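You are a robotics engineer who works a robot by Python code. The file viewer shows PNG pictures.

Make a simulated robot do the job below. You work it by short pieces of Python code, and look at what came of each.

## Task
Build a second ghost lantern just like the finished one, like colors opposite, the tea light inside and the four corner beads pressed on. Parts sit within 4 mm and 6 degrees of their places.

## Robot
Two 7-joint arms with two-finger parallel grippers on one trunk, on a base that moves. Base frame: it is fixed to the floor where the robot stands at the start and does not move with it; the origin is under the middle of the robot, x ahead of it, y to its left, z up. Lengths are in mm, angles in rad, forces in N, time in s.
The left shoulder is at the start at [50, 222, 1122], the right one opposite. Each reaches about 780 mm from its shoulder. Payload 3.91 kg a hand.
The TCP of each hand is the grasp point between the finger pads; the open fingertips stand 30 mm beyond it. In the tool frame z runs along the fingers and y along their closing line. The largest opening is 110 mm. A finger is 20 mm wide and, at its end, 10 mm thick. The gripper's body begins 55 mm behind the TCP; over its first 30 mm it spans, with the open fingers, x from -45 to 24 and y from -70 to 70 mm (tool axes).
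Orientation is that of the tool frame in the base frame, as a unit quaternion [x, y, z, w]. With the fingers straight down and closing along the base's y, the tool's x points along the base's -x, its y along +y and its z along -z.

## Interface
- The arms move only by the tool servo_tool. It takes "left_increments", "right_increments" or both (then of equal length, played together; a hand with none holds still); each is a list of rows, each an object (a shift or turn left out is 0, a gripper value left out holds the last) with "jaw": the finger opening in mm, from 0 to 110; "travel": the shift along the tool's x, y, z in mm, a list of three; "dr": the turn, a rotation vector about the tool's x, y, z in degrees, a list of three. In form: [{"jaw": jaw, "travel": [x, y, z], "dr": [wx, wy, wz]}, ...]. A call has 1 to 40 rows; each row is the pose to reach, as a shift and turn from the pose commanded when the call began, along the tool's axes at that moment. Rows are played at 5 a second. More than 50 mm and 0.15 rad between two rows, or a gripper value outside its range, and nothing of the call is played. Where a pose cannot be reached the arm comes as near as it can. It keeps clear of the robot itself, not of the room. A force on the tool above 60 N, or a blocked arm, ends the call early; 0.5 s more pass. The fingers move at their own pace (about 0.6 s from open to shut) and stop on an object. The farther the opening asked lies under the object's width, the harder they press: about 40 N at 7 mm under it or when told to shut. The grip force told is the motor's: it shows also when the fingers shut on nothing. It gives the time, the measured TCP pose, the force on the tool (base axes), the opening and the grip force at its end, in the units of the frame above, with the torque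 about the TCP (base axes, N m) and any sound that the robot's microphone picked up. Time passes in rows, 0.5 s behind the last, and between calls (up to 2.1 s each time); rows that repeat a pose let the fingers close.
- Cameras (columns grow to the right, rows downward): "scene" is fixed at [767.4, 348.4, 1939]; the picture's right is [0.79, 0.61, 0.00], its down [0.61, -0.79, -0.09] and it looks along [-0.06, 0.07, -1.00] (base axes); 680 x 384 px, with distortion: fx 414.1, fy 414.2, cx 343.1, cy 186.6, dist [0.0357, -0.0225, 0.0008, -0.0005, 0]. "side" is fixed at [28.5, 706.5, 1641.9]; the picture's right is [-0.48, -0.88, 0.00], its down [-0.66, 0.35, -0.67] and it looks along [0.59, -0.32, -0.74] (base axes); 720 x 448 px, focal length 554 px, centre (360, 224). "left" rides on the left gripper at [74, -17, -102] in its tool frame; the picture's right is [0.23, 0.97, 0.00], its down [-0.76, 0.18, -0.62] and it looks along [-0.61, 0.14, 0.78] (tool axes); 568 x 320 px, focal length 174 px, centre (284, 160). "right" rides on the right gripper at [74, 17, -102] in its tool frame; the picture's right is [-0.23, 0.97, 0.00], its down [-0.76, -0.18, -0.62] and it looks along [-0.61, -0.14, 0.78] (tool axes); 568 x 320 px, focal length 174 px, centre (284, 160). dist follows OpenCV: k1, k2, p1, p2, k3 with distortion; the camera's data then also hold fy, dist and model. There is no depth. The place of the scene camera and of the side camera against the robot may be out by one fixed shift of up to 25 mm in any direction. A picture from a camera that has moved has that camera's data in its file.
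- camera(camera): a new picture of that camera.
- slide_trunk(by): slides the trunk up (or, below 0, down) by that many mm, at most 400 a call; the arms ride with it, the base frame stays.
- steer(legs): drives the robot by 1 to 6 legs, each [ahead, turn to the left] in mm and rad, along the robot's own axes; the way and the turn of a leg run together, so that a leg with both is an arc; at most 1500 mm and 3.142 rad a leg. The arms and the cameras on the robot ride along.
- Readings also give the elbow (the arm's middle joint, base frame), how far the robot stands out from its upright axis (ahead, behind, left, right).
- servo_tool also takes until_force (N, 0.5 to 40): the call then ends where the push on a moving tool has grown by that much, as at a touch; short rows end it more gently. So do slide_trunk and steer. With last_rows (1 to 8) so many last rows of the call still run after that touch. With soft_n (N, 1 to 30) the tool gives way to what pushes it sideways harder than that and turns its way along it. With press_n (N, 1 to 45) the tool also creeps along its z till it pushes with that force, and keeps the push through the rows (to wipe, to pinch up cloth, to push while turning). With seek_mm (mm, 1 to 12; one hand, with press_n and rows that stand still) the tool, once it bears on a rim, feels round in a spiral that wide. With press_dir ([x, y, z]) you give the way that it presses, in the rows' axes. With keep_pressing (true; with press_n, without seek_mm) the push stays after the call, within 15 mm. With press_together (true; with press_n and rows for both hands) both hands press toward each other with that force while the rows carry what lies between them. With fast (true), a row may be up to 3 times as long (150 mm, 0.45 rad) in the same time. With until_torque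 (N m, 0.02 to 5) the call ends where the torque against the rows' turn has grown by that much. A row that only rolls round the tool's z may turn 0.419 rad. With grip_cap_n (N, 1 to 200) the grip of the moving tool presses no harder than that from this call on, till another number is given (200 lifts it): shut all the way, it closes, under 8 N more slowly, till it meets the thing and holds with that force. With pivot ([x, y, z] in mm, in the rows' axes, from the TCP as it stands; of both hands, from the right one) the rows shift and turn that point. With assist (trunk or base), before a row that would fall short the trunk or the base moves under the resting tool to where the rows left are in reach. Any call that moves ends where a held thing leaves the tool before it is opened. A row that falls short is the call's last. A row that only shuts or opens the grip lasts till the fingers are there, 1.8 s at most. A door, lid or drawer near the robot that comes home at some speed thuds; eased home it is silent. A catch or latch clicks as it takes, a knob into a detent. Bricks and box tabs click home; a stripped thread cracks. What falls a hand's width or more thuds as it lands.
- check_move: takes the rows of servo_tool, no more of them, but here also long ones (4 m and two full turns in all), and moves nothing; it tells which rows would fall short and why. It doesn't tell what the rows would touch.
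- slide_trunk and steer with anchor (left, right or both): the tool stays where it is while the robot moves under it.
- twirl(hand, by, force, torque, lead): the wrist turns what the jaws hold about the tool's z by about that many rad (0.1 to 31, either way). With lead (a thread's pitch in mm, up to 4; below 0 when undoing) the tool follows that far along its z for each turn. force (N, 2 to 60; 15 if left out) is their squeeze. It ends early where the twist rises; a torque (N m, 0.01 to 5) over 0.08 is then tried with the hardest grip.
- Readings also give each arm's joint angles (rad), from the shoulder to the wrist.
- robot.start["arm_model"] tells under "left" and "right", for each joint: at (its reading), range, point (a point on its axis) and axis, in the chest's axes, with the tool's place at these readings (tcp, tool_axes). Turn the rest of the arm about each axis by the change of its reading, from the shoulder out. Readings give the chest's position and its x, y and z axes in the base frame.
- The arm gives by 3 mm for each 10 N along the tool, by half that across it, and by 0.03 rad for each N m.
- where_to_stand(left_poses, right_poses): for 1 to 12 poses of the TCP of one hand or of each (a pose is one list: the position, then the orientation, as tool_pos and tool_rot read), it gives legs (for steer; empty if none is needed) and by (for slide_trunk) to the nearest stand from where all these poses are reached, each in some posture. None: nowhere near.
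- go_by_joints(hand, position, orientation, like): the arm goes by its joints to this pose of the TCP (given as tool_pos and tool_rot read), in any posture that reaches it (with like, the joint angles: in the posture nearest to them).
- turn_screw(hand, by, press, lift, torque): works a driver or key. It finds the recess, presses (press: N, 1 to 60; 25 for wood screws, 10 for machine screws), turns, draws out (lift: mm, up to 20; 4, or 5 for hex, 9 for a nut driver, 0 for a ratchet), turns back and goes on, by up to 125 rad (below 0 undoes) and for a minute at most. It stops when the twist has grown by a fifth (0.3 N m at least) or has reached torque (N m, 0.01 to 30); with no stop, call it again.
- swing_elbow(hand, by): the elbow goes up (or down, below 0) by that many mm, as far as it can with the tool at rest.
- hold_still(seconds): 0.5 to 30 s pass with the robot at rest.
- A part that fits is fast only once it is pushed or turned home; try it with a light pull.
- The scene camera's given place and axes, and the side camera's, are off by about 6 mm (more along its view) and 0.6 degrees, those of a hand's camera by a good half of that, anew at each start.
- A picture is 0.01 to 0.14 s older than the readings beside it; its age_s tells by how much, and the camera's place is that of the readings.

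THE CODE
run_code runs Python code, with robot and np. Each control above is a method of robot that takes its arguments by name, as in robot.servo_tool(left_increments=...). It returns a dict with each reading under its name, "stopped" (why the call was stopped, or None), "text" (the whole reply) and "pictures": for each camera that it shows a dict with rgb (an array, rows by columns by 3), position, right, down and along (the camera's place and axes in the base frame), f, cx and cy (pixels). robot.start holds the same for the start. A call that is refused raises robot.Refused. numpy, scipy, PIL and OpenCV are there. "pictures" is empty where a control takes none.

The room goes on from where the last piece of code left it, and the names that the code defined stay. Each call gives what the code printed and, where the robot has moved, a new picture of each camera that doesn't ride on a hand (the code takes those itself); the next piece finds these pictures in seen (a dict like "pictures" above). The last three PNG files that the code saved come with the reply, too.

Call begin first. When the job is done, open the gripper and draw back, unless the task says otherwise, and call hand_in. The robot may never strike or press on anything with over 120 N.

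Request:
begin()

```text
The code runs in /workdir/runs/start0.
time: 0.0
left_tool_pos: [296.1, 363.9, 1043.8]
left_tool_rot: [0.0, 1.0, 0.0, 0.0]
left_contact_force: [0.2, -0.2, 1.2]
left_ft_torque: [0.0, 0.01, 0.01]
left_width: 110.0
left_grip_force: 0.1
left_joint angles: [0.726, 1.491, -0.26, 2.19, 1.805, -1.984, 0.707]
left_elbow: [83.7, 517.0, 1115.4]
right_tool_pos: [489.9, -23.2, 1071.7]
right_tool_rot: [0.0, 1.0, 0.0, 0.0]
right_contact_force: [0.4, -0.3, -0.5]
right_ft_torque: [-0.01, 0.02, 0.0]
right_width: 110.1
right_grip_force: 0.1
right_joint angles: [1.803, 0.19, -1.45, 1.223, -1.408, 1.799, -2.077]
right_elbow: [339.8, -257.7, 1190.3]
trunk travel left (down, up): [-364.0, 118.0]
robot x, y, heading: [1.2, -2.0, 0.002]
stands out: [536.0, 293.0, 583.0, 324.0]
chest position: [0.9, -0.3, 1122.0]
chest axes: [[1.0, 0.0, 0.0], [0.0, 1.0, 0.0], [0.0, 0.0, 1.0]]
at 0 s; pictures: scene, side
```

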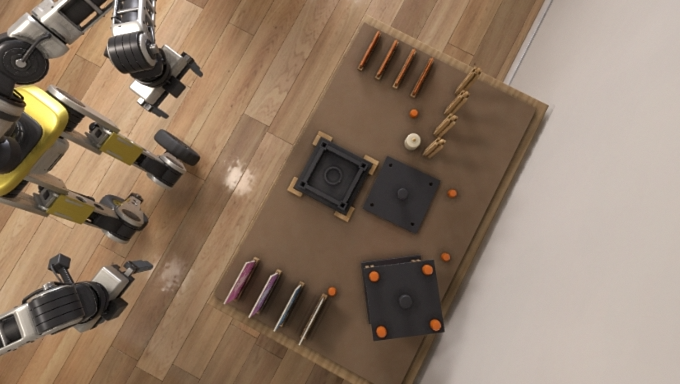

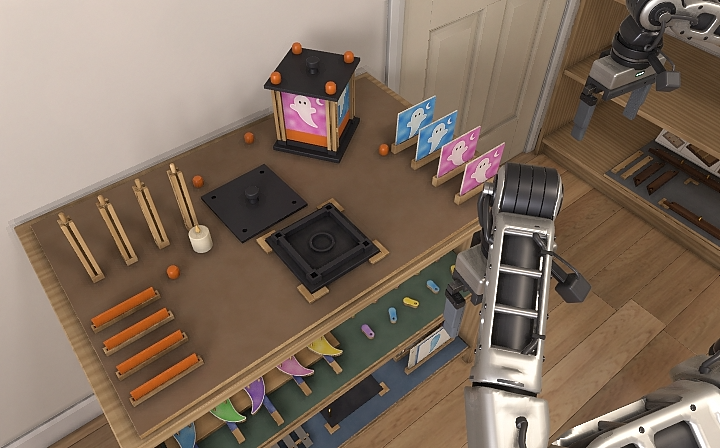

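```python
from PIL import Image
import cv2, json
print({k:(v if k not in('pictures','arm_model','text') else '...') for k,v in robot.start.items()})
print(robot.start['arm_model'])
for k,p in robot.start['pictures'].items():
    print(k,{a:b for a,b in p.items() if a!='rgb'})
def save(img,name,s=1,box=None):
    a=img
    if box is not None:
        x0,y0,x1,y1=box; a=a[y0:y1,x0:x1]
    if s!=1: a=cv2.resize(np.ascontiguousarray(a),None,fx=s,fy=s,interpolation=cv2.INTER_CUBIC)
    Image.fromarray(a).save(name)
P=robot.start['pictures']
save(P['scene']['rgb'],'a.png',3,(200,0,560,384))
save(P['side']['rgb'],'b.png',3,(0,30,520,448))
```

```text
{'stopped': None, 'text': '...', 'time': 0.0, 'left_tool_pos': [296.1, 363.9, 1043.8], 'left_tool_rot': [0.0, 1.0, 0.0, 0.0], 'left_contact_force': [0.2, -0.2, 1.2], 'left_ft_torque': [0.0, 0.01, 0.01], 'left_width': 110.0, 'left_grip_force': 0.1, 'left_joint angles': [0.726, 1.491, -0.26, 2.19, 1.805, -1.984, 0.707], 'left_elbow': [83.7, 517.0, 1115.4], 'right_tool_pos': [489.9, -23.2, 1071.7], 'right_tool_rot': [0.0, 1.0, 0.0, 0.0], 'right_contact_force': [0.4, -0.3, -0.5], 'right_ft_torque': [-0.01, 0.02, 0.0], 'right_width': 110.1, 'right_grip_force': 0.1, 'right_joint angles': [1.803, 0.19, -1.45, 1.223, -1.408, 1.799, -2.077], 'right_elbow': [339.8, -257.7, 1190.3], 'trunk travel left (down, up)': [-364.0, 118.0], 'robot x, y, heading': [1.2, -2.0, 0.002], 'stands out': [536.0, 293.0, 583.0, 324.0], 'chest position': [0.9, -0.3, 1122.0], 'chest axes': [[1.0, 0.0, 0.0], [0.0, 1.0, 0.0], [0.0, 0.0, 1.0]], 'pictures': '...', 'arm_model': '...'}
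{'left': {'at': [0.72641, 1.49086, -0.25988, 2.19004, 1.80484, -1.98374, 0.70738], 'range': [[-1.15192, 2.96706], [-0.40143, 2.56563], [-2.56563, 2.56563], [0.03491, 2.51327], [-2.86234, 2.86234], [-2.00713, 2.00713], [-3.00197, 3.00197]], 'point': [[50.0, 157.8, 0.0], [50.0, 222.2, 0.0], [54.7, 311.2, -5.3], [83.6, 518.5, -8.8], [159.0, 479.6, 32.5], [295.3, 363.0, 111.1], [295.4, 363.0, 56.1]], 'axis': [[0.0, -1.0, 0.0], [0.7476, 0.0, 0.6641], [-0.053, -0.9968, 0.0597], [0.4476, -0.0772, -0.8909], [-0.6961, 0.5953, -0.4013], [-0.6498, -0.7601, -0.0003], [-0.0003, -0.0002, 1.0]], 'slides': [False, False, False, False, False, False, False], 'tcp': [295.4, 363.1, -78.9], 'tool_axes': [[-1.0, 0.0, -0.0003], [0.0, 1.0, 0.0002], [0.0003, 0.0002, -1.0]]}, 'right': {'at': [1.80223, 0.19076, -1.45019, 1.22365, -1.40848, 1.79978, -2.07624], 'range': [[-1.15192, 2.96706], [-0.40143, 2.56563], [-2.56563, 2.56563], [0.03491, 2.51327], [-2.86234, 2.86234], [-2.00713, 2.00713], [-3.00197, 3.00197]], 'point': [[50.0, -157.8, 0.0], [50.0, -222.2, 0.0], [135.3, -239.2, 20.1], [337.5, -259.1, 70.2], [397.9, -190.8, 94.3], [490.2, -23.9, 138.8], [490.2, -23.9, 83.8]], 'axis': [[0.0, -1.0, 0.0], [0.2293, 0.0, -0.9733], [0.9557, -0.1895, 0.2252], [-0.2499, -0.1181, 0.961], [0.4714, 0.8521, 0.2273], [-0.875, 0.4841, 0.0002], [0.0, 0.0004, -1.0]], 'slides': [False, False, False, False, False, False, False], 'tcp': [490.2, -23.9, -51.2], 'tool_axes': [[-1.0, -0.0002, 0.0], [-0.0002, 1.0, 0.0004], [0.0, 0.0004, -1.0]]}}
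scene {'position': array([ 767.4,  348.4, 1939. ]), 'right': array([0.7906, 0.6124, 0.    ]), 'down': array([ 0.6097, -0.787 , -0.0944]), 'along': array([-0.0578,  0.0746, -0.9955]), 'f': 414.1, 'cx': 343.1, 'cy': 186.6, 'fy': 414.2, 'dist': array([ 0.0357, -0.0225,  0.0008, -0.0005,  0.    ]), 'model': 'radial', 'age_s': 0.017}
right {'position': array([ 417.2,   -6.4, 1172.9]), 'right': array([0.2274, 0.9738, 0.003 ]), 'down': array([ 0.761 , -0.1796,  0.6234]), 'along': array([ 0.6076, -0.1395, -0.7819]), 'f': 174.4, 'cx': 284.0, 'cy': 160.0, 'age_s': 0.017}
left {'position': array([ 222. ,  345.6, 1146. ]), 'right': array([-0.2282,  0.9736,  0.0017]), 'down': array([0.7617, 0.1774, 0.6231]), 'along': array([ 0.6064,  0.1435, -0.7821]), 'f': 174.4, 'cx': 284.0, 'cy': 160.0, 'age_s': 0.017}
side {'position': array([  28.5,  706.5, 1641.9]), 'right': array([-0.4756, -0.8797,  0.    ]), 'down': array([-0.6554,  0.3543, -0.6671]), 'along': array([ 0.5868, -0.3172, -0.745 ]), 'f': 553.5, 'cx': 360.0, 'cy': 224.0, 'age_s': 0.027}
at 0 s; pictures: a.png, b.png
```

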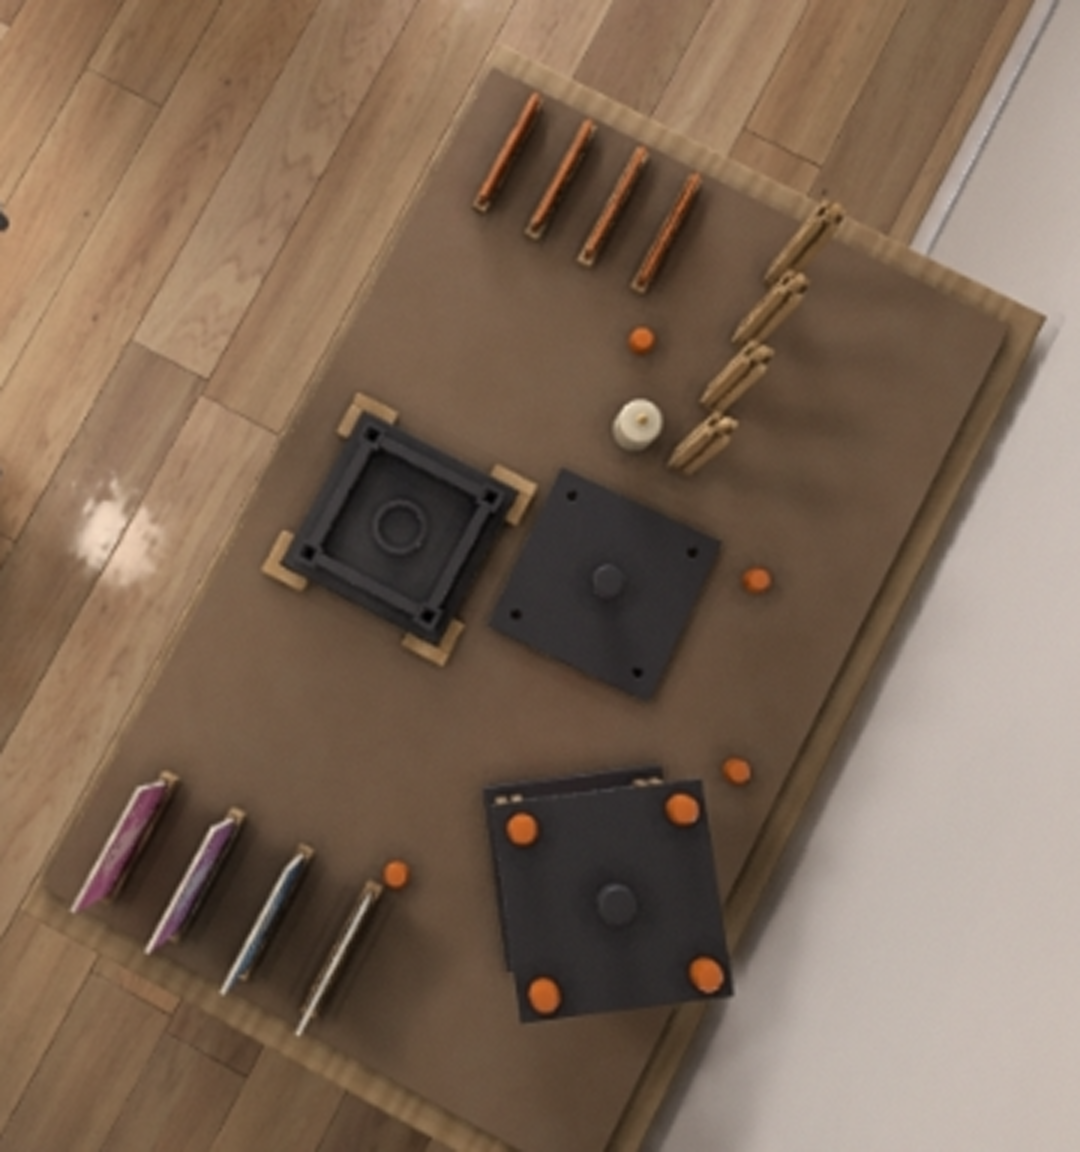

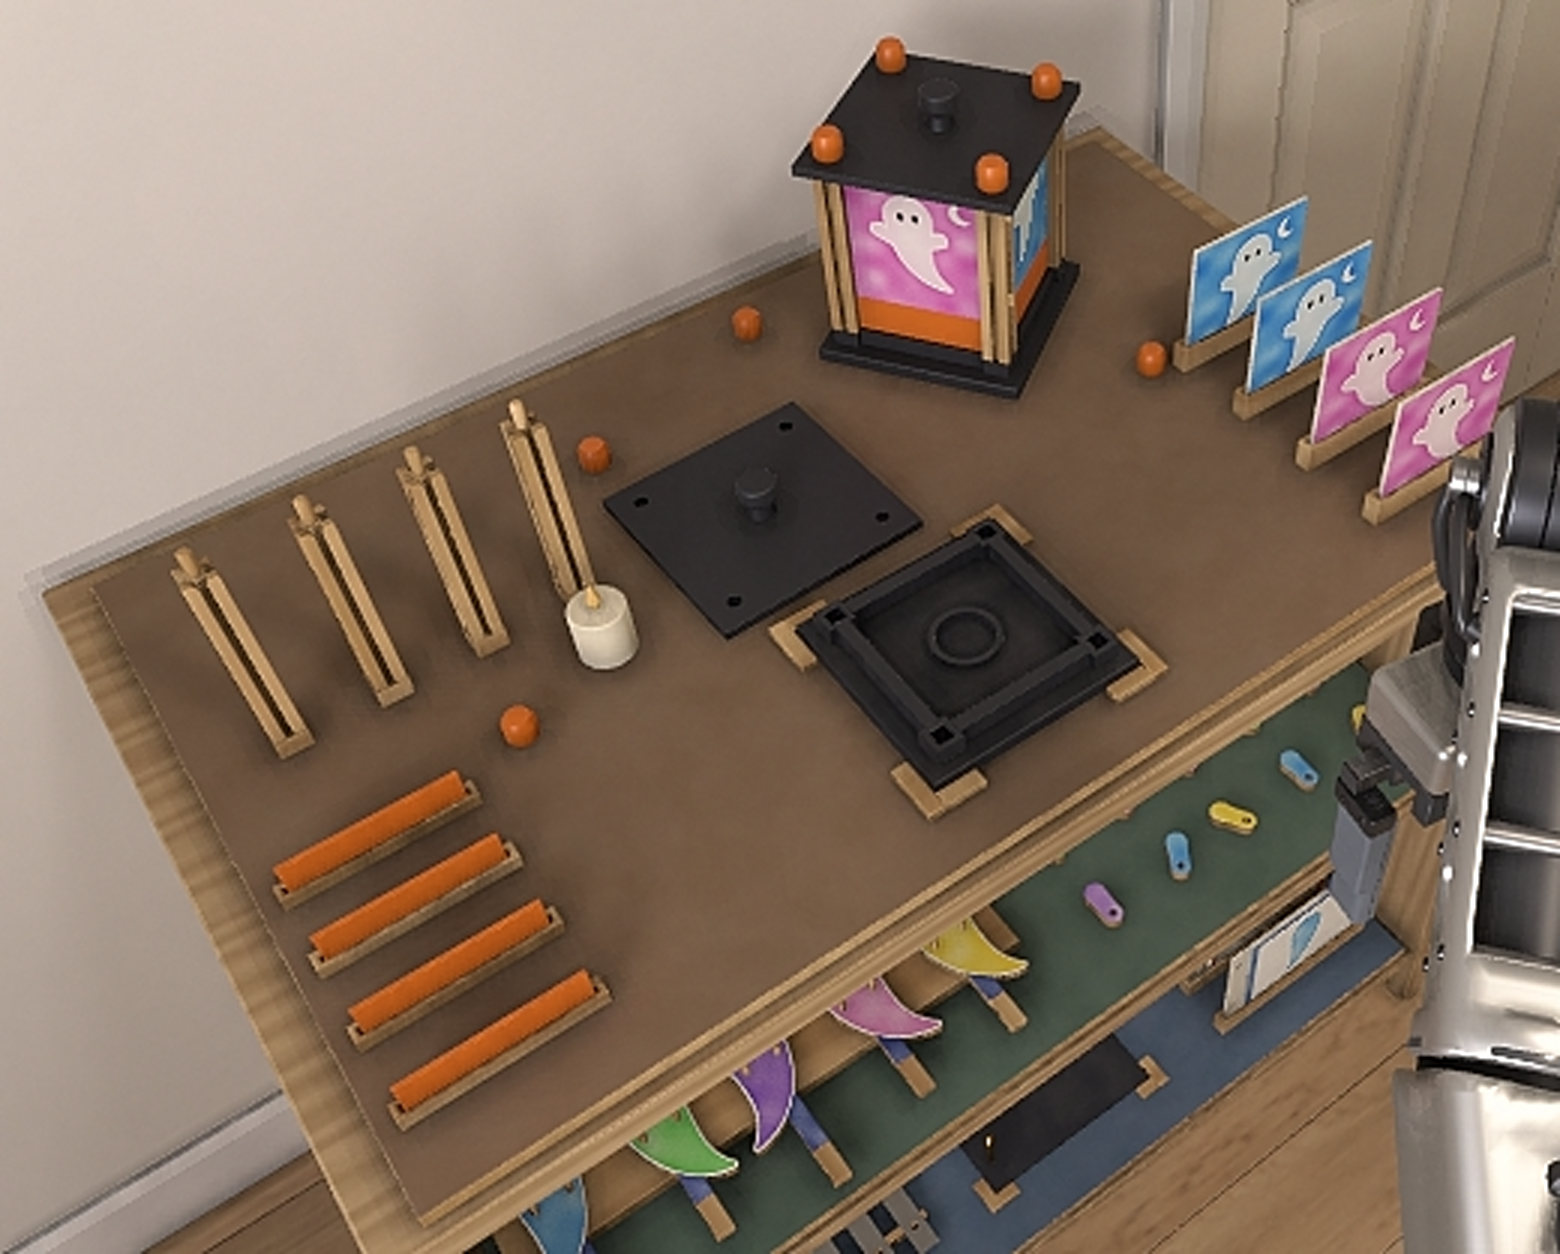

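```python
from scipy.spatial.transform import Rotation as Rot
np.set_printoptions(precision=2,suppress=True,linewidth=160)
def ray(p,u,v):
    fy=p.get('fy',p['f'])
    if 'dist' in p:
        K=np.array([[p['f'],0,p['cx']],[0,fy,p['cy']],[0,0,1]])
        x,y=cv2.undistortPoints(np.array([[[u,v]]],float),K,np.array(p['dist'],float))[0,0]
    else:
        x,y=(u-p['cx'])/p['f'],(v-p['cy'])/fy
    d=x*np.array(p['right'])+y*np.array(p['down'])+np.array(p['along'])
    return np.array(p['position'],float),d/np.linalg.norm(d)
def proj(p,X):
    X=np.atleast_2d(np.array(X,float))-np.array(p['position'])
    c=np.stack([X@np.array(p['right']),X@np.array(p['down']),X@np.array(p['along'])],1)
    x,y=c[:,0]/c[:,2],c[:,1]/c[:,2]
    if 'dist' in p:
        k1,k2,p1,p2,k3=p['dist']; r2=x*x+y*y; g=1+k1*r2+k2*r2**2+k3*r2**3
        x,y=x*g+2*p1*x*y+p2*(r2+2*x*x), y*g+p1*(r2+2*y*y)+2*p2*x*y
    return np.stack([p['cx']+p['f']*x,p['cy']+p.get('fy',p['f'])*y],1)
def tri(obs):
    A=np.zeros((3,3));b=np.zeros(3);R=[]
    for p,u,v in obs:
        o,d=ray(p,u,v);M=np.eye(3)-np.outer(d,d);A+=M;b+=M@o;R.append((o,M))
    X=np.linalg.solve(A,b)
    return X,[float(np.linalg.norm(M@(X-o))) for o,M in R]
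def onz(p,u,v,z):
    o,d=ray(p,u,v);return o+d*(z-o[2])/d[2]
sc=lambda x,y:(P['scene'],200+(x+.5)/3-.5,(y+.5)/3-.5)
sd=lambda x,y:(P['side'],(x+.5)/3-.5,30+(y+.5)/3-.5)
pts={'sockFL':((372,434),(941,735)),'sockBL':((490,496),(835,615)),'sockBR':((427,615),(986,531)),'sockFR':((308,552),(1096,639)),
'roofFL':((572,495),(734,601)),'roofBL':((692,551),(641,502)),'roofBR':((637,672),(785,427)),'roofFR':((516,614),(882,517)),
'knob':((607,579),(756,483)),'bead1':((641,339),(519,724)),'bead2':((757,579),(594,453)),'bead3':((737,770),(747,323)),'bead4':((396,874),(1151,358)),
'flame':((643,418),(592,590)),'Lb1':((521,829),(992,172)),'Lb2':((682,809),(827,143)),'Lb3':((706,974),(890,53)),'Lb4':((544,996),(1047,80)),'Lknob':((617,904),(938,93)),
'post1':((829,205),(182,551)),'post4':((722,420),(516,403)),'tabcorner':((1044,318),(44,594)),
'panel1top':((140,787),(1398,402)),'panel1top2':((74,910),(1514,340)),'panel4top':((300,1032),(1306,198)),
'strip1a':((537,97),(392,1089)),'strip1b':((483,200),(588,972)),'strip4a':((697,177),(276,874)),'strip4b':((642,282),(459,772))}
for k,(a,b) in pts.items():
    print(k,*tri([sc(*a),sd(*b)]))
l=robot.camera(camera='left');r=robot.camera(camera='right')
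print(l.keys())
save(np.vstack([l['pictures']['left']['rgb'],r['pictures']['right']['rgb']]),'a.png',2)
```

```text
sockFL [593.22 492.83 836.62] [3.656108524958948, 3.6561085249591443]
sockBL [711.21 512.62 837.49] [3.121200486342614, 3.121200486342572]
sockBR [732.2  394.29 837.05] [3.6148454964093317, 3.6148454964095014]
sockFR [614.33 374.25 837.2 ] [4.232937036621662, 4.232937036621587]
roofFL [768.74 561.92 819.94] [3.4450351106722685, 3.4450351106722024]
roofBL [885.1  587.   820.81] [3.027619016648966, 3.0276190166486945]
roofBR [911.67 469.86 818.33] [3.294403398918648, 3.2944033989184365]
roofFR [794.34 444.72 818.71] [3.39266738785884, 3.39266738785878]
knob [838.22 515.97 846.83] [3.2675936094136238, 3.2675936094136553]
bead1 [731.36 714.24 825.61] [3.384185809455556, 3.3841858094554533]
bead2 [945.86 601.49 823.18] [2.5940269167920933, 2.59402691679204]
bead3 [1032.6   453.75  821.53] [2.4043613831301403, 2.4043613831300696]
bead4 [849.97 198.03 820.25] [3.740491237047822, 3.740491237047654]
flame [776.53 645.01 867.49] [3.1757871189476212, 3.175787118947696]
Lb1 [890.61 304.69 995.36] [3.2776431779464614, 3.2776431779464894]
Lb2 [976.38 389.41 994.54] [2.4204096858680564, 2.420409685868017]
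Lb3 [1061.11  304.36  995.22] [2.4957632641854453, 2.4957632641853777]
Lb4 [977.02 218.55 993.48] [2.654541710032117, 2.654541710032163]
Lknob [ 976.4   304.69 1008.43] [2.2269512050216527, 2.226951205021574]
post1 [788.97 838.02 989.38] [4.347918293308557, 4.347918293308796]
post4 [825.07 648.8  986.37] [3.256554837364949, 3.256554837364676]
tabcorner [1015.12  967.3   799.23] [2.9199506949097884, 2.919950694909873]
panel1top [637.2  139.68 919.41] [3.8609017877197602, 3.8609017877197473]
panel1top2 [655.81  30.46 914.17] [3.03871606039736, 3.038716060397306]
panel4top [857.32  66.59 915.83] [2.0795658467896123, 2.079565846789622]
strip1a [520.32 833.65 840.03] [4.806462838499162, 4.806462838499142]
strip1b [539.76 726.73 836.56] [4.22085060704476, 4.220850607044833]
strip4a [681.35 862.59 838.19] [3.8483797435483664, 3.848379743548243]
strip4b [701.09 753.79 839.06] [4.556818609134859, 4.556818609134581]
dict_keys(['stopped', 'text', 'taken', 'pictures'])
at 0 s; pictures: a.png
```

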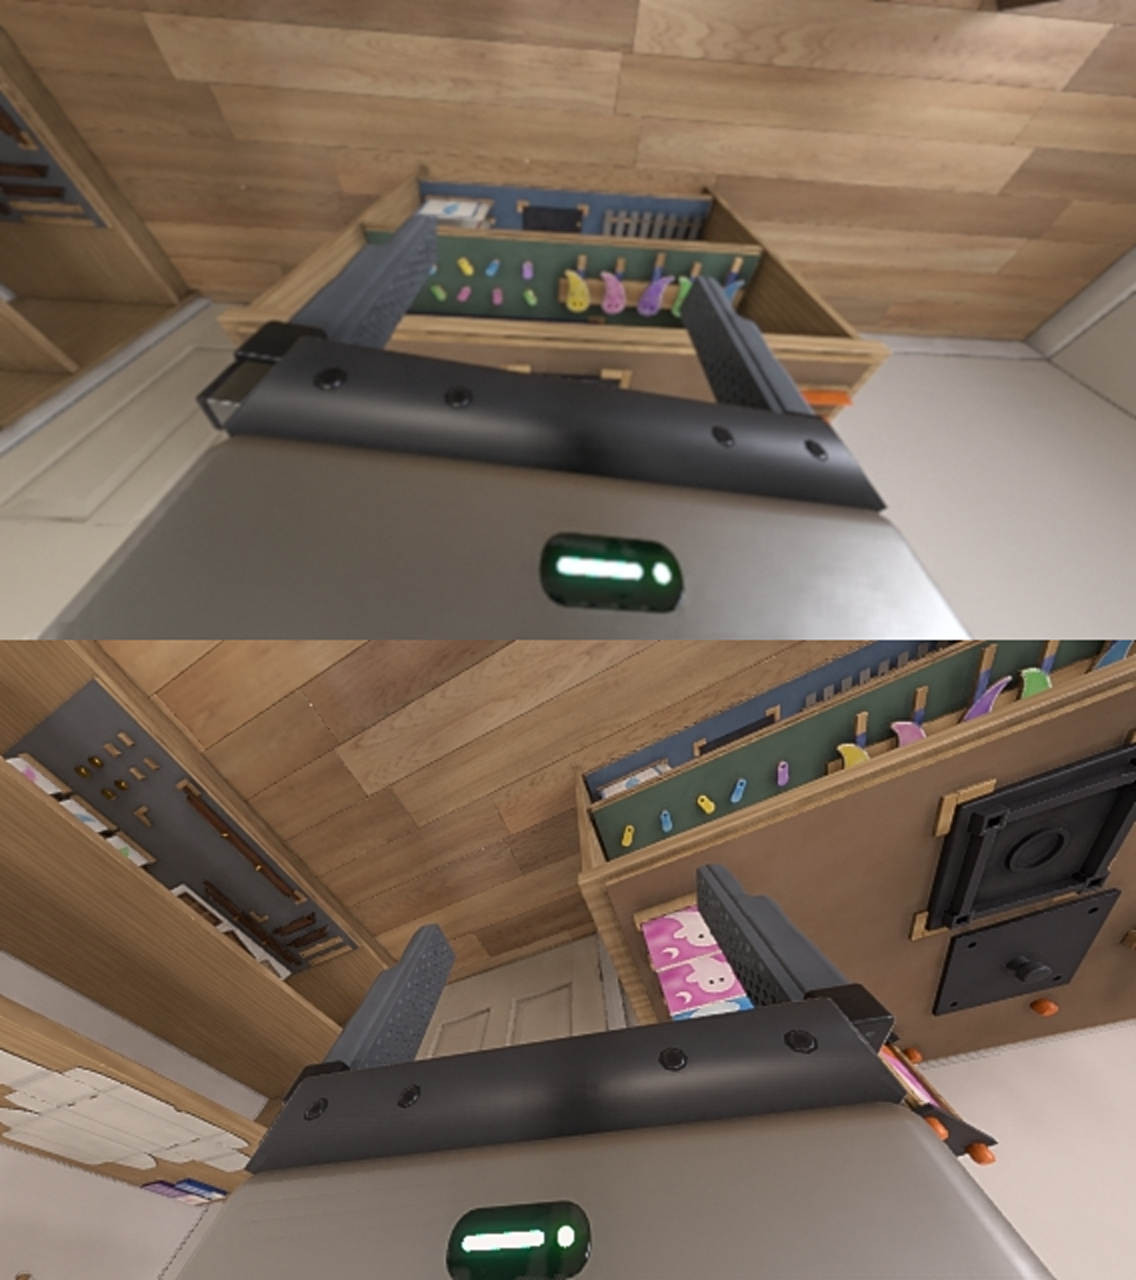

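```python
L0=l['pictures']['left'];R0=r['pictures']['right']
print('corner floor',onz(L0,1028/2,345/2,0), 'leftwall',onz(L0,1135/2,275/2,0))
print('table FL',onz(L0,888/2,352/2,805),'FR',onz(L0,220/2,318/2,805))
print('legs',onz(L0,420/2,170/2,0),onz(L0,708/2,188/2,0))
S=P['scene']
print('table FL',onz(S,365,15,805),'FR',onz(S,208,302,805))
print('wheels',onz(S,198,160,100),onz(S,135,235,100),onz(S,170,185,100))
C0=np.array([662.7,443.5,0]);th=np.radians(9.7)
U=np.array([np.cos(th),np.sin(th),0]);V=np.array([-np.sin(th),np.cos(th),0])
for X in (onz(S,365,15,805),onz(S,208,302,805)): print((X-C0)@U,(X-C0)@V)
for k,(a,b) in pts.items():
    X=tri([sc(*a),sd(*b)])[0];print(k,np.array([(X-C0)@U,(X-C0)@V,X[2]]))
save(P['scene']['rgb'],'a.png',3,(0,0,300,384))
```

```text
corner floor [ 783.22 2590.54    0.  ] leftwall [ 404.85 2616.03    0.  ]
table FL [442.11 841.98 805.  ] FR [581.34 -13.38 805.  ]
legs [631.7  -31.64   0.  ] [477.23 871.88   0.  ]
table FL [450.17 859.93 805.  ] FR [606.1  -30.76 805.  ]
wheels [ 74.86 183.71 100.  ] [  70.95 -239.09  100.  ] [ 49.08  21.84 100.  ]
-139.32924564942826 446.28274046837623
-135.6957820032337 -457.94262019324395
sockFL [-60.18  60.33 836.62]
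sockBL [ 59.47  59.96 837.49]
sockBR [ 60.22 -60.22 837.05]
sockFR [-59.34 -60.11 837.2 ]
roofFL [124.47  98.86 819.94]
roofBL [243.4  103.98 820.81]
roofBR [249.85 -15.97 818.33]
roofFR [129.97 -20.97 818.71]
knob [185.22  41.87 846.83]
bead1 [113.3  255.3  825.61]
bead2 [305.73 108.02 823.18]
bead3 [366.34 -52.22 821.53]
bead4 [ 143.24 -273.51  820.25]
flame [146.16 179.45 867.49]
Lb1 [ 201.26 -175.23  995.36]
Lb2 [ 300.08 -106.17  994.54]
Lb3 [ 369.27 -204.27  995.22]
Lb4 [ 271.92 -274.69  993.48]
Lknob [ 285.83 -189.68 1008.43]
post1 [190.93 367.61 989.38]
post4 [194.64 175.   986.37]
tabcorner [435.64 456.93 799.23]
panel1top [ -76.33 -295.18  919.41]
panel1top2 [ -76.38 -405.97  914.17]
panel4top [ 128.33 -404.31  915.83]
strip1a [-74.61 408.56 840.03]
strip1b [-73.46 299.9  836.56]
strip4a [ 88.99 409.96 838.19]
strip4b [ 90.12 299.38 839.06]
at 0 s; pictures: a.png
```

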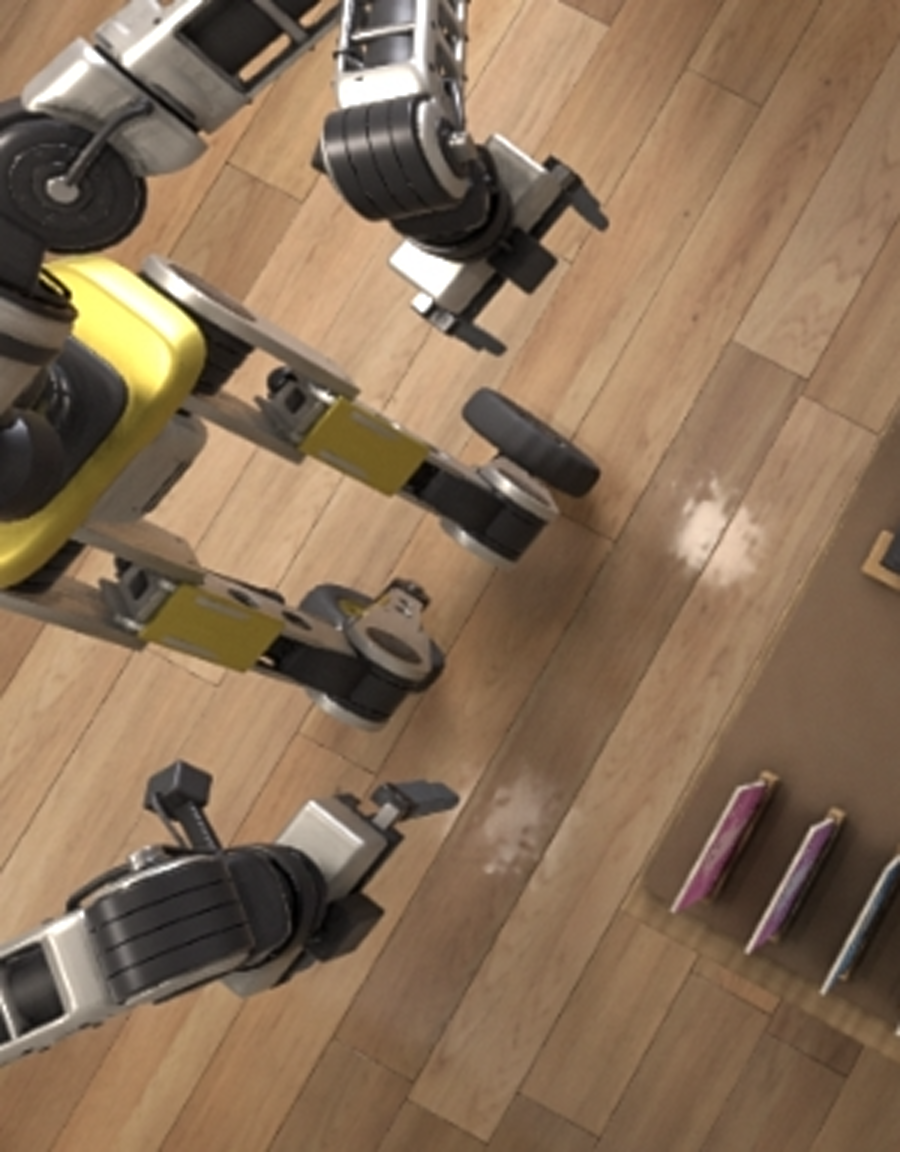

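```python
def show(r,keys=None):
    for k in ['stopped','time','robot x, y, heading','stands out','chest position','trunk travel left (down, up)']:
        if k in r: print(k,r[k],end='; ')
    print()
    for h in('left','right'):
        if h+'_tool_pos' in r: print(h,r[h+'_tool_pos'],r[h+'_tool_rot'],'F',r[h+'_contact_force'],'T',r[h+'_ft_torque'],'w',r[h+'_width'],r[h+'_grip_force'],'q',r[h+'_joint angles'],'el',r[h+'_elbow'])
r=robot.slide_trunk(by=90);show(r)
T=C0-680*U
a=np.arctan2(T[1],T[0]);d=np.hypot(T[0],T[1]);print(T,a,d)
r=robot.steer(legs=[[0,float(a)],[float(d),0],[0,float(th-a)]]);show(r)
print(r['text'])
```

```text
stopped None; time 1.7; robot x, y, heading [1.2, -2.0, 0.002]; stands out [537.0, 293.0, 583.0, 324.0]; chest position [-0.3, 0.3, 1213.7]; trunk travel left (down, up) [-454.0, 28.0]; 
left [296.0, 364.1, 1132.8] [0.0, 1.0, 0.001, -0.001] F [0.1, 0.1, -0.2] T [-0.02, 0.01, 0.0] w 110.0 0.1 q [0.709, 1.489, -0.244, 2.192, 1.801, -1.984, 0.707] el [84.2, 515.2, 1201.0]
right [491.3, -23.6, 1161.0] [0.0, 1.0, 0.0, 0.0] F [0.1, 0.1, 0.1] T [0.01, 0.01, 0.01] w 110.1 0.1 q [1.799, 0.192, -1.449, 1.225, -1.412, 1.801, -2.075] el [338.5, -257.9, 1281.8]
[ -7.58 328.93   0.  ] 1.5938318738019819 329.01451157802114
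stopped None; time 11.2; robot x, y, heading [7.7, 329.3, 0.167]; stands out [537.0, 293.0, 584.0, 324.0]; chest position [2.9, 328.1, 1212.5]; trunk travel left (down, up) [-454.0, 28.0]; 
left [232.9, 734.8, 1132.8] [-0.084, 0.996, 0.0, 0.0] F [-0.1, -0.2, -0.4] T [-0.01, -0.01, -0.01] w 110.0 0.0 q [0.71, 1.485, -0.243, 2.192, 1.801, -1.988, 0.71] el [-2.9, 853.1, 1201.5]
right [489.2, 386.9, 1161.9] [-0.085, 0.996, 0.0, 0.0] F [0.2, 0.2, 0.9] T [-0.01, 0.01, 0.01] w 110.1 0.0 q [1.799, 0.19, -1.449, 1.223, -1.412, 1.801, -2.077] el [379.6, 128.5, 1283.7]
time: 11.2
left_tool_pos: [232.9, 734.8, 1132.8]
left_tool_rot: [-0.084, 0.996, 0.0, 0.0]
left_contact_force: [-0.1, -0.2, -0.4]
left_ft_torque: [-0.01, -0.01, -0.01]
left_width: 110.0
left_grip_force: 0.0
left_joint angles: [0.71, 1.485, -0.243, 2.192, 1.801, -1.988, 0.71]
left_elbow: [-2.9, 853.1, 1201.5]
right_tool_pos: [489.2, 386.9, 1161.9]
right_tool_rot: [-0.085, 0.996, 0.0, 0.0]
right_contact_force: [0.2, 0.2, 0.9]
right_ft_torque: [-0.01, 0.01, 0.01]
right_width: 110.1
right_grip_force: 0.0
right_joint angles: [1.799, 0.19, -1.449, 1.223, -1.412, 1.801, -2.077]
right_elbow: [379.6, 128.5, 1283.7]
trunk travel left (down, up): [-454.0, 28.0]
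robot x, y, heading: [7.7, 329.3, 0.167]
stands out: [537.0, 293.0, 584.0, 324.0]
chest position: [2.9, 328.1, 1212.5]
chest axes: [[0.9858, 0.1682, 0.0], [-0.1682, 0.9858, -0.0002], [0.0, 0.0002, 1.0]]
at 11 s; pictures: scene, side
```

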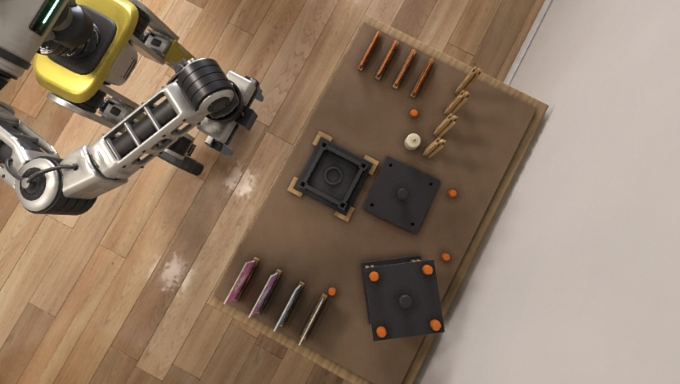

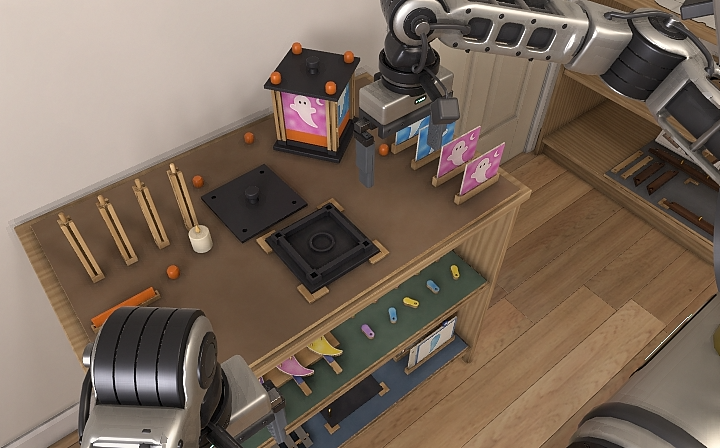

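```python
S=seen['scene'];B=np.array([3,328,0])
for px in [(133,68),(128,80),(110,62),(85,98),(203,168)]:
    print(px,[(z,round(float((onz(S,*px,z)-B)@U)),round(float((onz(S,*px,z)-B)@V))) for z in (100,600,750,900)])
save(S['rgb'],'a.png',4,(0,0,300,230))
AM=robot.start['arm_model']
def fk(h,q):
    m=AM[h];R=np.eye(3);t=np.zeros(3);pts=[]
    for i in range(7):
        a=np.array(m['axis'][i]);a=a/np.linalg.norm(a);p=np.array(m['point'][i])
        pts.append(R@p+t)
        Ri=Rot.from_rotvec(a*(q[i]-m['at'][i])).as_matrix()
        t=t+R@(p-Ri@p);R=R@Ri
    return R@np.array(m['tcp'])+t,R@np.array(m['tool_axes']).T,np.array(pts)
for h in('left','right'):
    p,R,pp=fk(h,r[h+'_joint angles']);Rc=np.array(r['chest axes']).T
    print(Rc@p+r['chest position'],r[h+'_tool_pos'],np.linalg.norm(pp[3]-pp[1]),np.linalg.norm(pp[5]-pp[3]))
```

```text
(133, 68) [(100, -422, 74), (600, -101, 24), (750, -5, 10), (900, 91, -5)]
(128, 80) [(100, -413, 15), (600, -95, -18), (750, 1, -29), (900, 96, -39)]
(110, 62) [(100, -527, 49), (600, -178, 6), (750, -73, -7), (900, 32, -19)]
(85, 98) [(100, -539, -147), (600, -186, -137), (750, -81, -134), (900, 25, -130)]
(203, 168) [(100, 84, -175), (600, 267, -157), (750, 322, -152), (900, 377, -146)]
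[ 233.08  735.33 1132.78] [232.9, 734.8, 1132.8] 298.3288755591265 288.74408607187485
[ 490.41  386.92 1160.2 ] [489.2, 386.9, 1161.9] 298.23799302734716 288.69065053888943
at 11 s; pictures: a.png
```

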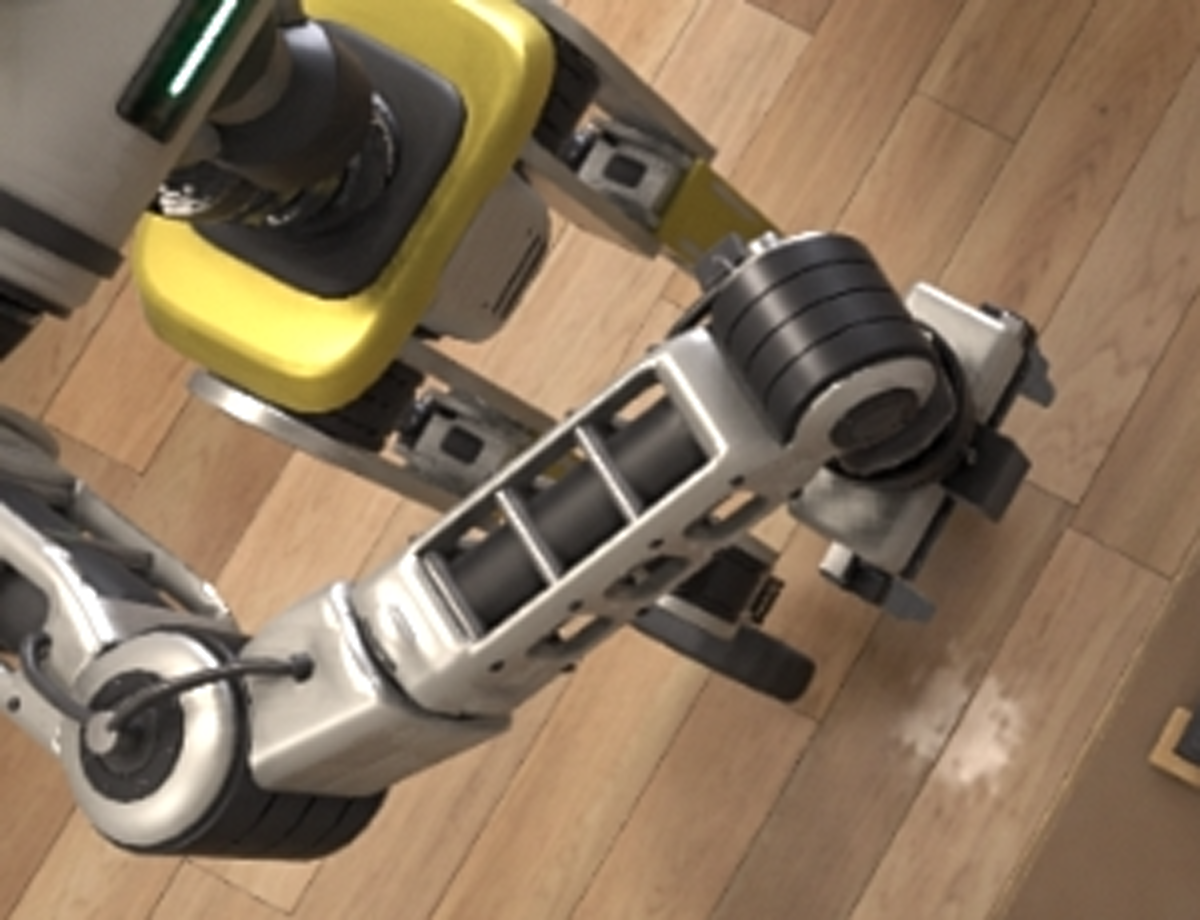

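```python
r=robot.steer(legs=[[280,0]]);show(r)
ST={'r':r}
def upd(r):
    if 'left_tool_pos' in r: ST['r']=r
    return r
def pose(h):
    r=ST['r'];return np.array(r[h+'_tool_pos'],float),Rot.from_quat(r[h+'_tool_rot']).as_matrix()
def W(u,v,z): return C0+u*U+v*V+np.array([0,0,z])
def toT(X):
    X=np.array(X,float)-C0;return np.stack([X@U,X@V,X[...,2]],-1)
Rdown=np.diag([-1.,1,-1])
def Rz(a): return Rot.from_euler('z',a,degrees=True).as_matrix()
def RT(yaw=0,pitch=0,roll=0):
    # fingers down, yaw about vertical from the table axes; pitch>0 swings the fingers away from the camera side
    return Rz(np.degrees(th)+yaw)@Rot.from_euler('y',-pitch,degrees=True).as_matrix()@Rot.from_euler('x',roll,degrees=True).as_matrix()@Rdown
from scipy.optimize import least_squares
def ik(h,p,R,q0=None,chest=None,w=1.0):
    r=ST['r'];Rc=np.array(r['chest axes']).T;c=np.array(r['chest position'] if chest is None else chest)
    pc=Rc.T@(p-c);Rt=Rc.T@R
    rg=np.array(AM[h]['range']);q0=np.array(r[h+'_joint angles'] if q0 is None else q0)
    lo,hi=rg[:,0]+.05,rg[:,1]-.05;mid=rg.mean(1);half=(rg[:,1]-rg[:,0])/2
    def f(q):
        a,b,_=fk(h,q)
        return np.r_[a-pc,200*Rot.from_matrix(b@Rt.T).as_rotvec(),w*((q-mid)/half)**3,0.05*(q-q0)]
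    s=least_squares(f,np.clip(q0,lo+1e-3,hi-1e-3),bounds=(lo,hi))
    pp=fk(h,s.x)[2]@Rc.T+c
    return s.x,float(np.linalg.norm(s.fun[:6])),pp[3]
for h,pp in(('left',[(0,0,1050),(0,0,900),(190,370,950),(190,175,950),(-74,355,840),(60,-60,1100),(-60,-60,950)]),('right',[(0,0,1050),(0,0,900),(-76,-350,910),(128,-350,910),(60,60,1100),(-60,60,950)])):
    for p in pp:
        for yaw in (-90,0,90):
            q,e,el=ik(h,W(*p),RT(yaw));print(h,p,yaw,q,round(e,1),toT(el).round())
```

```text
stopped stopped in leg 1: the robot was blocked (the scanner: something stands in the base's way); the commanded pose is now the measured one; time 17.6; robot x, y, heading [246.9, 367.3, 0.169]; stands out [537.0, 293.0, 583.0, 324.0]; chest position [245.4, 368.9, 1212.8]; trunk travel left (down, up) [-454.0, 28.0]; 
left [475.6, 776.7, 1133.3] [-0.084, 0.996, 0.0, 0.0] F [-0.5, 0.4, -0.2] T [0.01, -0.04, 0.0] w 110.0 0.0 q [0.71, 1.485, -0.243, 2.192, 1.801, -1.988, 0.71] el [242.0, 893.8, 1200.4]
right [733.2, 428.3, 1161.3] [-0.085, 0.996, 0.0, 0.0] F [0.9, 0.6, -0.2] T [0.0, 0.0, -0.01] w 110.1 0.1 q [1.799, 0.19, -1.449, 1.223, -1.412, 1.801, -2.077] el [620.9, 169.2, 1282.7]
left (0, 0, 1050) -90 [ 1.76  0.25 -1.71  1.61  1.75 -1.47 -0.23] 0.0 [ -86.  275. 1265.]
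left (0, 0, 1050) 0 [ 1.76  0.25 -1.71  1.61  1.75 -1.47  1.34] 0.0 [ -86.  275. 1265.]
left (0, 0, 1050) 90 [ 1.86  0.23 -1.83  1.61  1.85 -1.37  2.88] 0.0 [ -91.  269. 1291.]
left (0, 0, 900) -90 [ 1.35  0.24 -1.69  1.53  1.36 -1.39 -0.25] 0.0 [ -88.  269. 1146.]
left (0, 0, 900) 0 [ 1.35  0.24 -1.69  1.53  1.36 -1.39  1.32] 0.0 [ -88.  269. 1145.]
left (0, 0, 900) 90 [ 1.18  0.24 -1.48  1.53  1.19 -1.55  2.85] 0.0 [-102.  270. 1102.]
left (190, 370, 950) -90 [ 1.41  0.33 -1.09  0.15  1.12 -1.48 -1.76] 0.9 [ -89.  298. 1175.]
left (190, 370, 950) 0 [ 1.41  0.32 -1.06  0.15  1.1  -1.48 -0.19] 1.0 [ -89.  297. 1175.]
left (190, 370, 950) 90 [ 1.4   0.32 -1.05  0.15  1.09 -1.48  1.38] 1.0 [ -89.  297. 1175.]
left (190, 175, 950) -90 [ 1.41  0.22 -1.46  0.62  1.42 -1.48 -1.18] 0.0 [ -83.  266. 1168.]
left (190, 175, 950) 0 [ 1.41  0.22 -1.46  0.61  1.42 -1.48  0.39] 0.0 [ -83.  265. 1168.]
left (190, 175, 950) 90 [ 1.41  0.22 -1.45  0.61  1.41 -1.49  1.96] 0.0 [ -83.  265. 1167.]
left (-74, 355, 840) -90 [ 0.71  1.27 -1.2   1.89  1.19 -1.21 -0.94] 0.0 [-300.  498. 1138.]
left (-74, 355, 840) 0 [ 0.71  1.27 -1.2   1.88  1.19 -1.21  0.63] 0.0 [-300.  498. 1138.]
left (-74, 355, 840) 90 [ 0.56  1.25 -1.02  1.88  1.16 -1.26  2.18] 0.0 [-307.  496. 1125.]
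left (60, -60, 1100) -90 [ 1.8  -0.03 -1.66  1.09  1.82 -1.59 -0.46] 0.0 [ -84.  190. 1278.]
left (60, -60, 1100) 0 [ 1.8  -0.03 -1.66  1.09  1.82 -1.59  1.11] 0.0 [ -85.  190. 1279.]
left (60, -60, 1100) 90 [ 1.84 -0.04 -1.72  1.09  1.88 -1.56  2.67] 0.0 [ -87.  189. 1288.]
left (-60, -60, 950) -90 [ 1.5   0.08 -1.73  1.65  1.48 -1.41  0.01] 0.0 [ -77.  224. 1188.]
left (-60, -60, 950) 0 [ 1.5   0.08 -1.73  1.65  1.48 -1.41  1.58] 0.0 [ -77.  224. 1188.]
left (-60, -60, 950) 90 [ 0.95  0.01 -1.16  1.65  0.93 -1.94  2.95] 0.0 [-127.  205. 1046.]
right (0, 0, 1050) -90 [ 1.82  0.22 -1.78  1.6  -1.33  1.41 -0.24] 0.0 [ -87. -272. 1280.]
right (0, 0, 1050) 0 [ 1.81  0.23 -1.77  1.6  -1.34  1.42 -1.81] 0.0 [ -87. -273. 1278.]
right (0, 0, 1050) 90 [ 1.76  0.25 -1.7   1.81 -1.57  1.45 -2.95] 58.0 [ -85. -279. 1265.]
right (0, 0, 900) -90 [ 1.41  0.21 -1.78  1.51 -1.71  1.33 -0.23] 0.0 [ -83. -267. 1163.]
right (0, 0, 900) 0 [ 1.42  0.2  -1.79  1.51 -1.71  1.32 -1.8 ] 0.0 [ -82. -266. 1164.]
right (0, 0, 900) 90 [ 1.84  0.01 -2.33  1.72 -1.57  0.78 -2.95] 42.6 [ -83. -213. 1280.]
right (-76, -350, 910) -90 [ 1.02  1.36 -1.36  2.03 -1.82  1.33 -0.88] 0.0 [-303. -512. 1174.]
right (-76, -350, 910) 0 [ 1.08  1.37 -1.43  2.03 -1.82  1.31 -2.45] 0.0 [-302. -513. 1178.]
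right (-76, -350, 910) 90 [ 1.84  1.01 -2.52  2.28 -2.28  1.15 -2.95] 104.3 [-208. -471. 1242.]
right (128, -350, 910) -90 [ 1.37  0.74 -1.61  1.03 -1.61  1.34 -1.28] 0.0 [-146. -412. 1166.]
right (128, -350, 910) 0 [ 1.38  0.74 -1.63  1.03 -1.6   1.34 -2.85] 0.0 [-146. -412. 1167.]
right (128, -350, 910) 90 [ 1.79  0.77 -2.52  1.69 -2.34  0.64 -2.95] 137.0 [-154. -425. 1245.]
right (60, 60, 1100) -90 [ 1.85 -0.06 -1.75  1.06 -1.23  1.54 -0.48] 0.0 [ -89. -187. 1292.]
right (60, 60, 1100) 0 [ 1.84 -0.06 -1.73  1.06 -1.25  1.55 -2.04] 0.0 [ -88. -188. 1289.]
right (60, 60, 1100) 90 [ 1.79  0.08 -1.62  1.52 -1.57  1.49 -2.95] 88.5 [ -83. -228. 1278.]
right (-60, 60, 950) -90 [ 1.55  0.05 -1.79  1.63 -1.61  1.36  0.02] 0.0 [ -76. -221. 1202.]
right (-60, 60, 950) 0 [ 1.55  0.05 -1.79  1.63 -1.61  1.35 -1.56] 0.0 [ -76. -221. 1202.]
right (-60, 60, 950) 90 [ 1.7   0.02 -1.94  1.72 -1.57  1.19 -2.95] 21.7 [ -77. -211. 1243.]
at 18 s; pictures: scene, side
```

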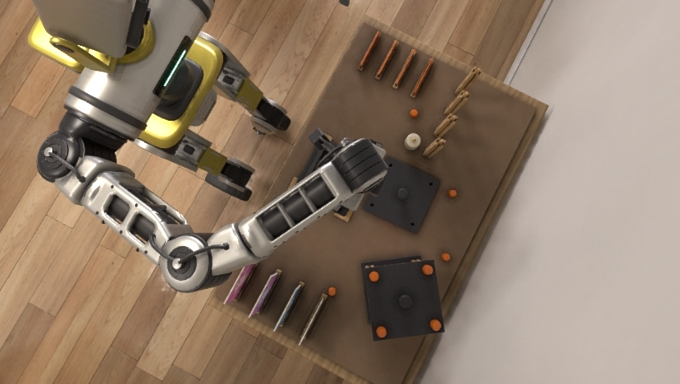

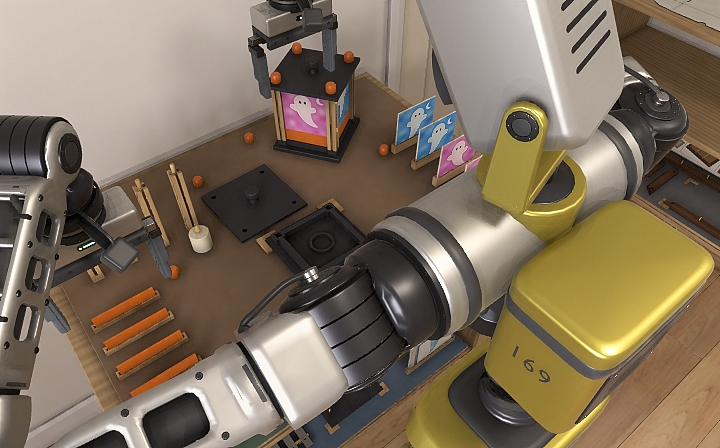

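```python
CMD={h:pose(h) for h in('left','right')}
def sync(h=None):
    for k in ([h] if h else ('left','right')): CMD[k]=pose(k)
def rows_to(h,wps,step=40,astep=7.5,jaw=None):
    p0,R0=CMD[h];rows=[];pa,Ra=p0,R0
    for p,R in wps:
        rv=Rot.from_matrix(Ra.T@R).as_rotvec()
        n=int(max(1,np.ceil(np.linalg.norm(p-pa)/step-1e-6),np.ceil(np.degrees(np.linalg.norm(rv))/astep-1e-6)))
        for i in range(1,n+1):
            pi=pa+(p-pa)*i/n;Ri=Ra@Rot.from_rotvec(rv*i/n).as_matrix()
            rows.append((pi,Ri))
        pa,Ra=p,R
    return rows
def fmt(h,rows,jaw=None):
    p0,R0=CMD[h];out=[]
    for p,R in rows:
        d={'travel':[float(x) for x in R0.T@(p-p0)],'dr':[float(x) for x in Rot.from_matrix(R0.T@R).as_rotvec(degrees=True)]}
        if jaw is not None:d['jaw']=float(jaw)
        out.append(d)
    return out
def brief(h):
    r=ST['r'];p,R=pose(h);pc,Rc=CMD[h]
    e=Rot.from_matrix(R@Rc.T).as_rotvec(degrees=True)
    F=np.array(r[h+'_contact_force']);Tq=np.array(r[h+'_ft_torque'])
    snd=[l for l in r['text'].split('\n') if 'sound' in l.lower() or 'heard' in l.lower()]
    print(f"{h} t={r['time']} T={toT(p)} err={toT(p)-toT(pc)} rerr={np.array([e@U,e@V,e[2]])} F={np.array([F@U,F@V,F[2]])} Tq={np.array([Tq@U,Tq@V,Tq[2]])} w={r[h+'_width']} g={r[h+'_grip_force']}",r['stopped'] or '',*snd)
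def path(h,wps,jaw=None,step=40,astep=7.5,hold=0,quiet=False,**kw):
    rows=rows_to(h,wps,step,astep)
    rows+= [rows[-1]]*hold
    while rows:
        ch,rows=rows[:40],rows[40:]
        r=upd(robot.servo_tool(**{h+'_increments':fmt(h,ch,jaw)},**kw))
        CMD[h]=ch[-1]
        if r['stopped']:
            brief(h);sync(h);return r
    if not quiet: brief(h)
    return r
def move(h,p,R=None,**kw):
    return path(h,[(np.array(p,float),CMD[h][1] if R is None else R)],**kw)
def rel(h,du=0,dv=0,dz=0,**kw):
    return move(h,CMD[h][0]+du*U+dv*V+np.array([0,0,dz]),**kw)
def grip(h,w,n=3,**kw):
    r=upd(robot.servo_tool(**{h+'_increments':[{'jaw':float(w)}]*n},**kw));brief(h);return r
PIC=[]
def snap(h):
    p=robot.camera(camera=h)['pictures'][h]
    p=dict(p);p['hand']=h;p['tp'],p['tR']=pose(h);p['cp'],p['cR']=CMD[h];p['w']=ST['r'][h+'_width'];p['id']=len(PIC);PIC.append(p);return p
def view(p,name,s=3,box=None,gamma=1.0,marks=None):
    a=p['rgb']
    if gamma!=1: a=(255*(a/255.)**gamma).astype(np.uint8)
    x0,y0,x1,y1=box or (0,0,a.shape[1],a.shape[0])
    a=cv2.resize(np.ascontiguousarray(a[y0:y1,x0:x1]),None,fx=s,fy=s,interpolation=cv2.INTER_CUBIC)
    if marks is not None:
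        for u,v in marks:
            c=(int(round((u-x0+.5)*s-.5)),int(round((v-y0+.5)*s-.5)));cv2.circle(a,c,2,(0,255,0),-1)
    if name: Image.fromarray(a).save(name)
    return a
r=move('right',W(0,0,1100),RT(0))
print(r['text'][-600:]);print(r['pictures'].keys())
move('right',W(0,0,960),RT(0),hold=2)
p=snap('right');view(p,'a.png',3,gamma=.7)
```

```text
right t=18.5 T=[   0.05   -0.31 1100.2 ] err=[ 0.05 -0.31  0.2 ] rerr=[-0.02 -0.23  0.17] F=[-0.72  0.53  0.6 ] Tq=[-0.03 -0.01 -0.02] w=110.1 g=0.1 
.2]
right_tool_rot: [-0.086, 0.996, 0.0, 0.002]
right_contact_force: [-0.8, 0.4, 0.6]
right_ft_torque: [-0.03, -0.02, -0.02]
right_width: 110.1
right_grip_force: 0.1
right_joint angles: [1.702, 0.237, -1.482, 1.578, -1.445, 1.688, -1.787]
right_elbow: [630.2, 157.6, 1252.1]
right joints allow a turn about the tool's z of: [4.887, -1.222]
trunk travel left (down, up): [-454.0, 28.0]
robot x, y, heading: [246.9, 367.3, 0.169]
stands out: [468.0, 293.0, 583.0, 329.0]
chest position: [245.4, 368.9, 1212.8]
chest axes: [[0.9856, 0.1691, 0.0], [-0.1691, 0.9856, 0.0], [0.0, 0.0, 1.0]]
stops so far: 1
dict_keys([])
right t=19.9 T=[ -0.89  -1.06 960.3 ] err=[-0.89 -1.06  0.3 ] rerr=[0.   0.   0.17] F=[-0.08  0.12 -0.2 ] Tq=[-0.03  0.01 -0.04] w=110.1 g=0.1
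at 20 s; pictures: scene, side, a.png
```

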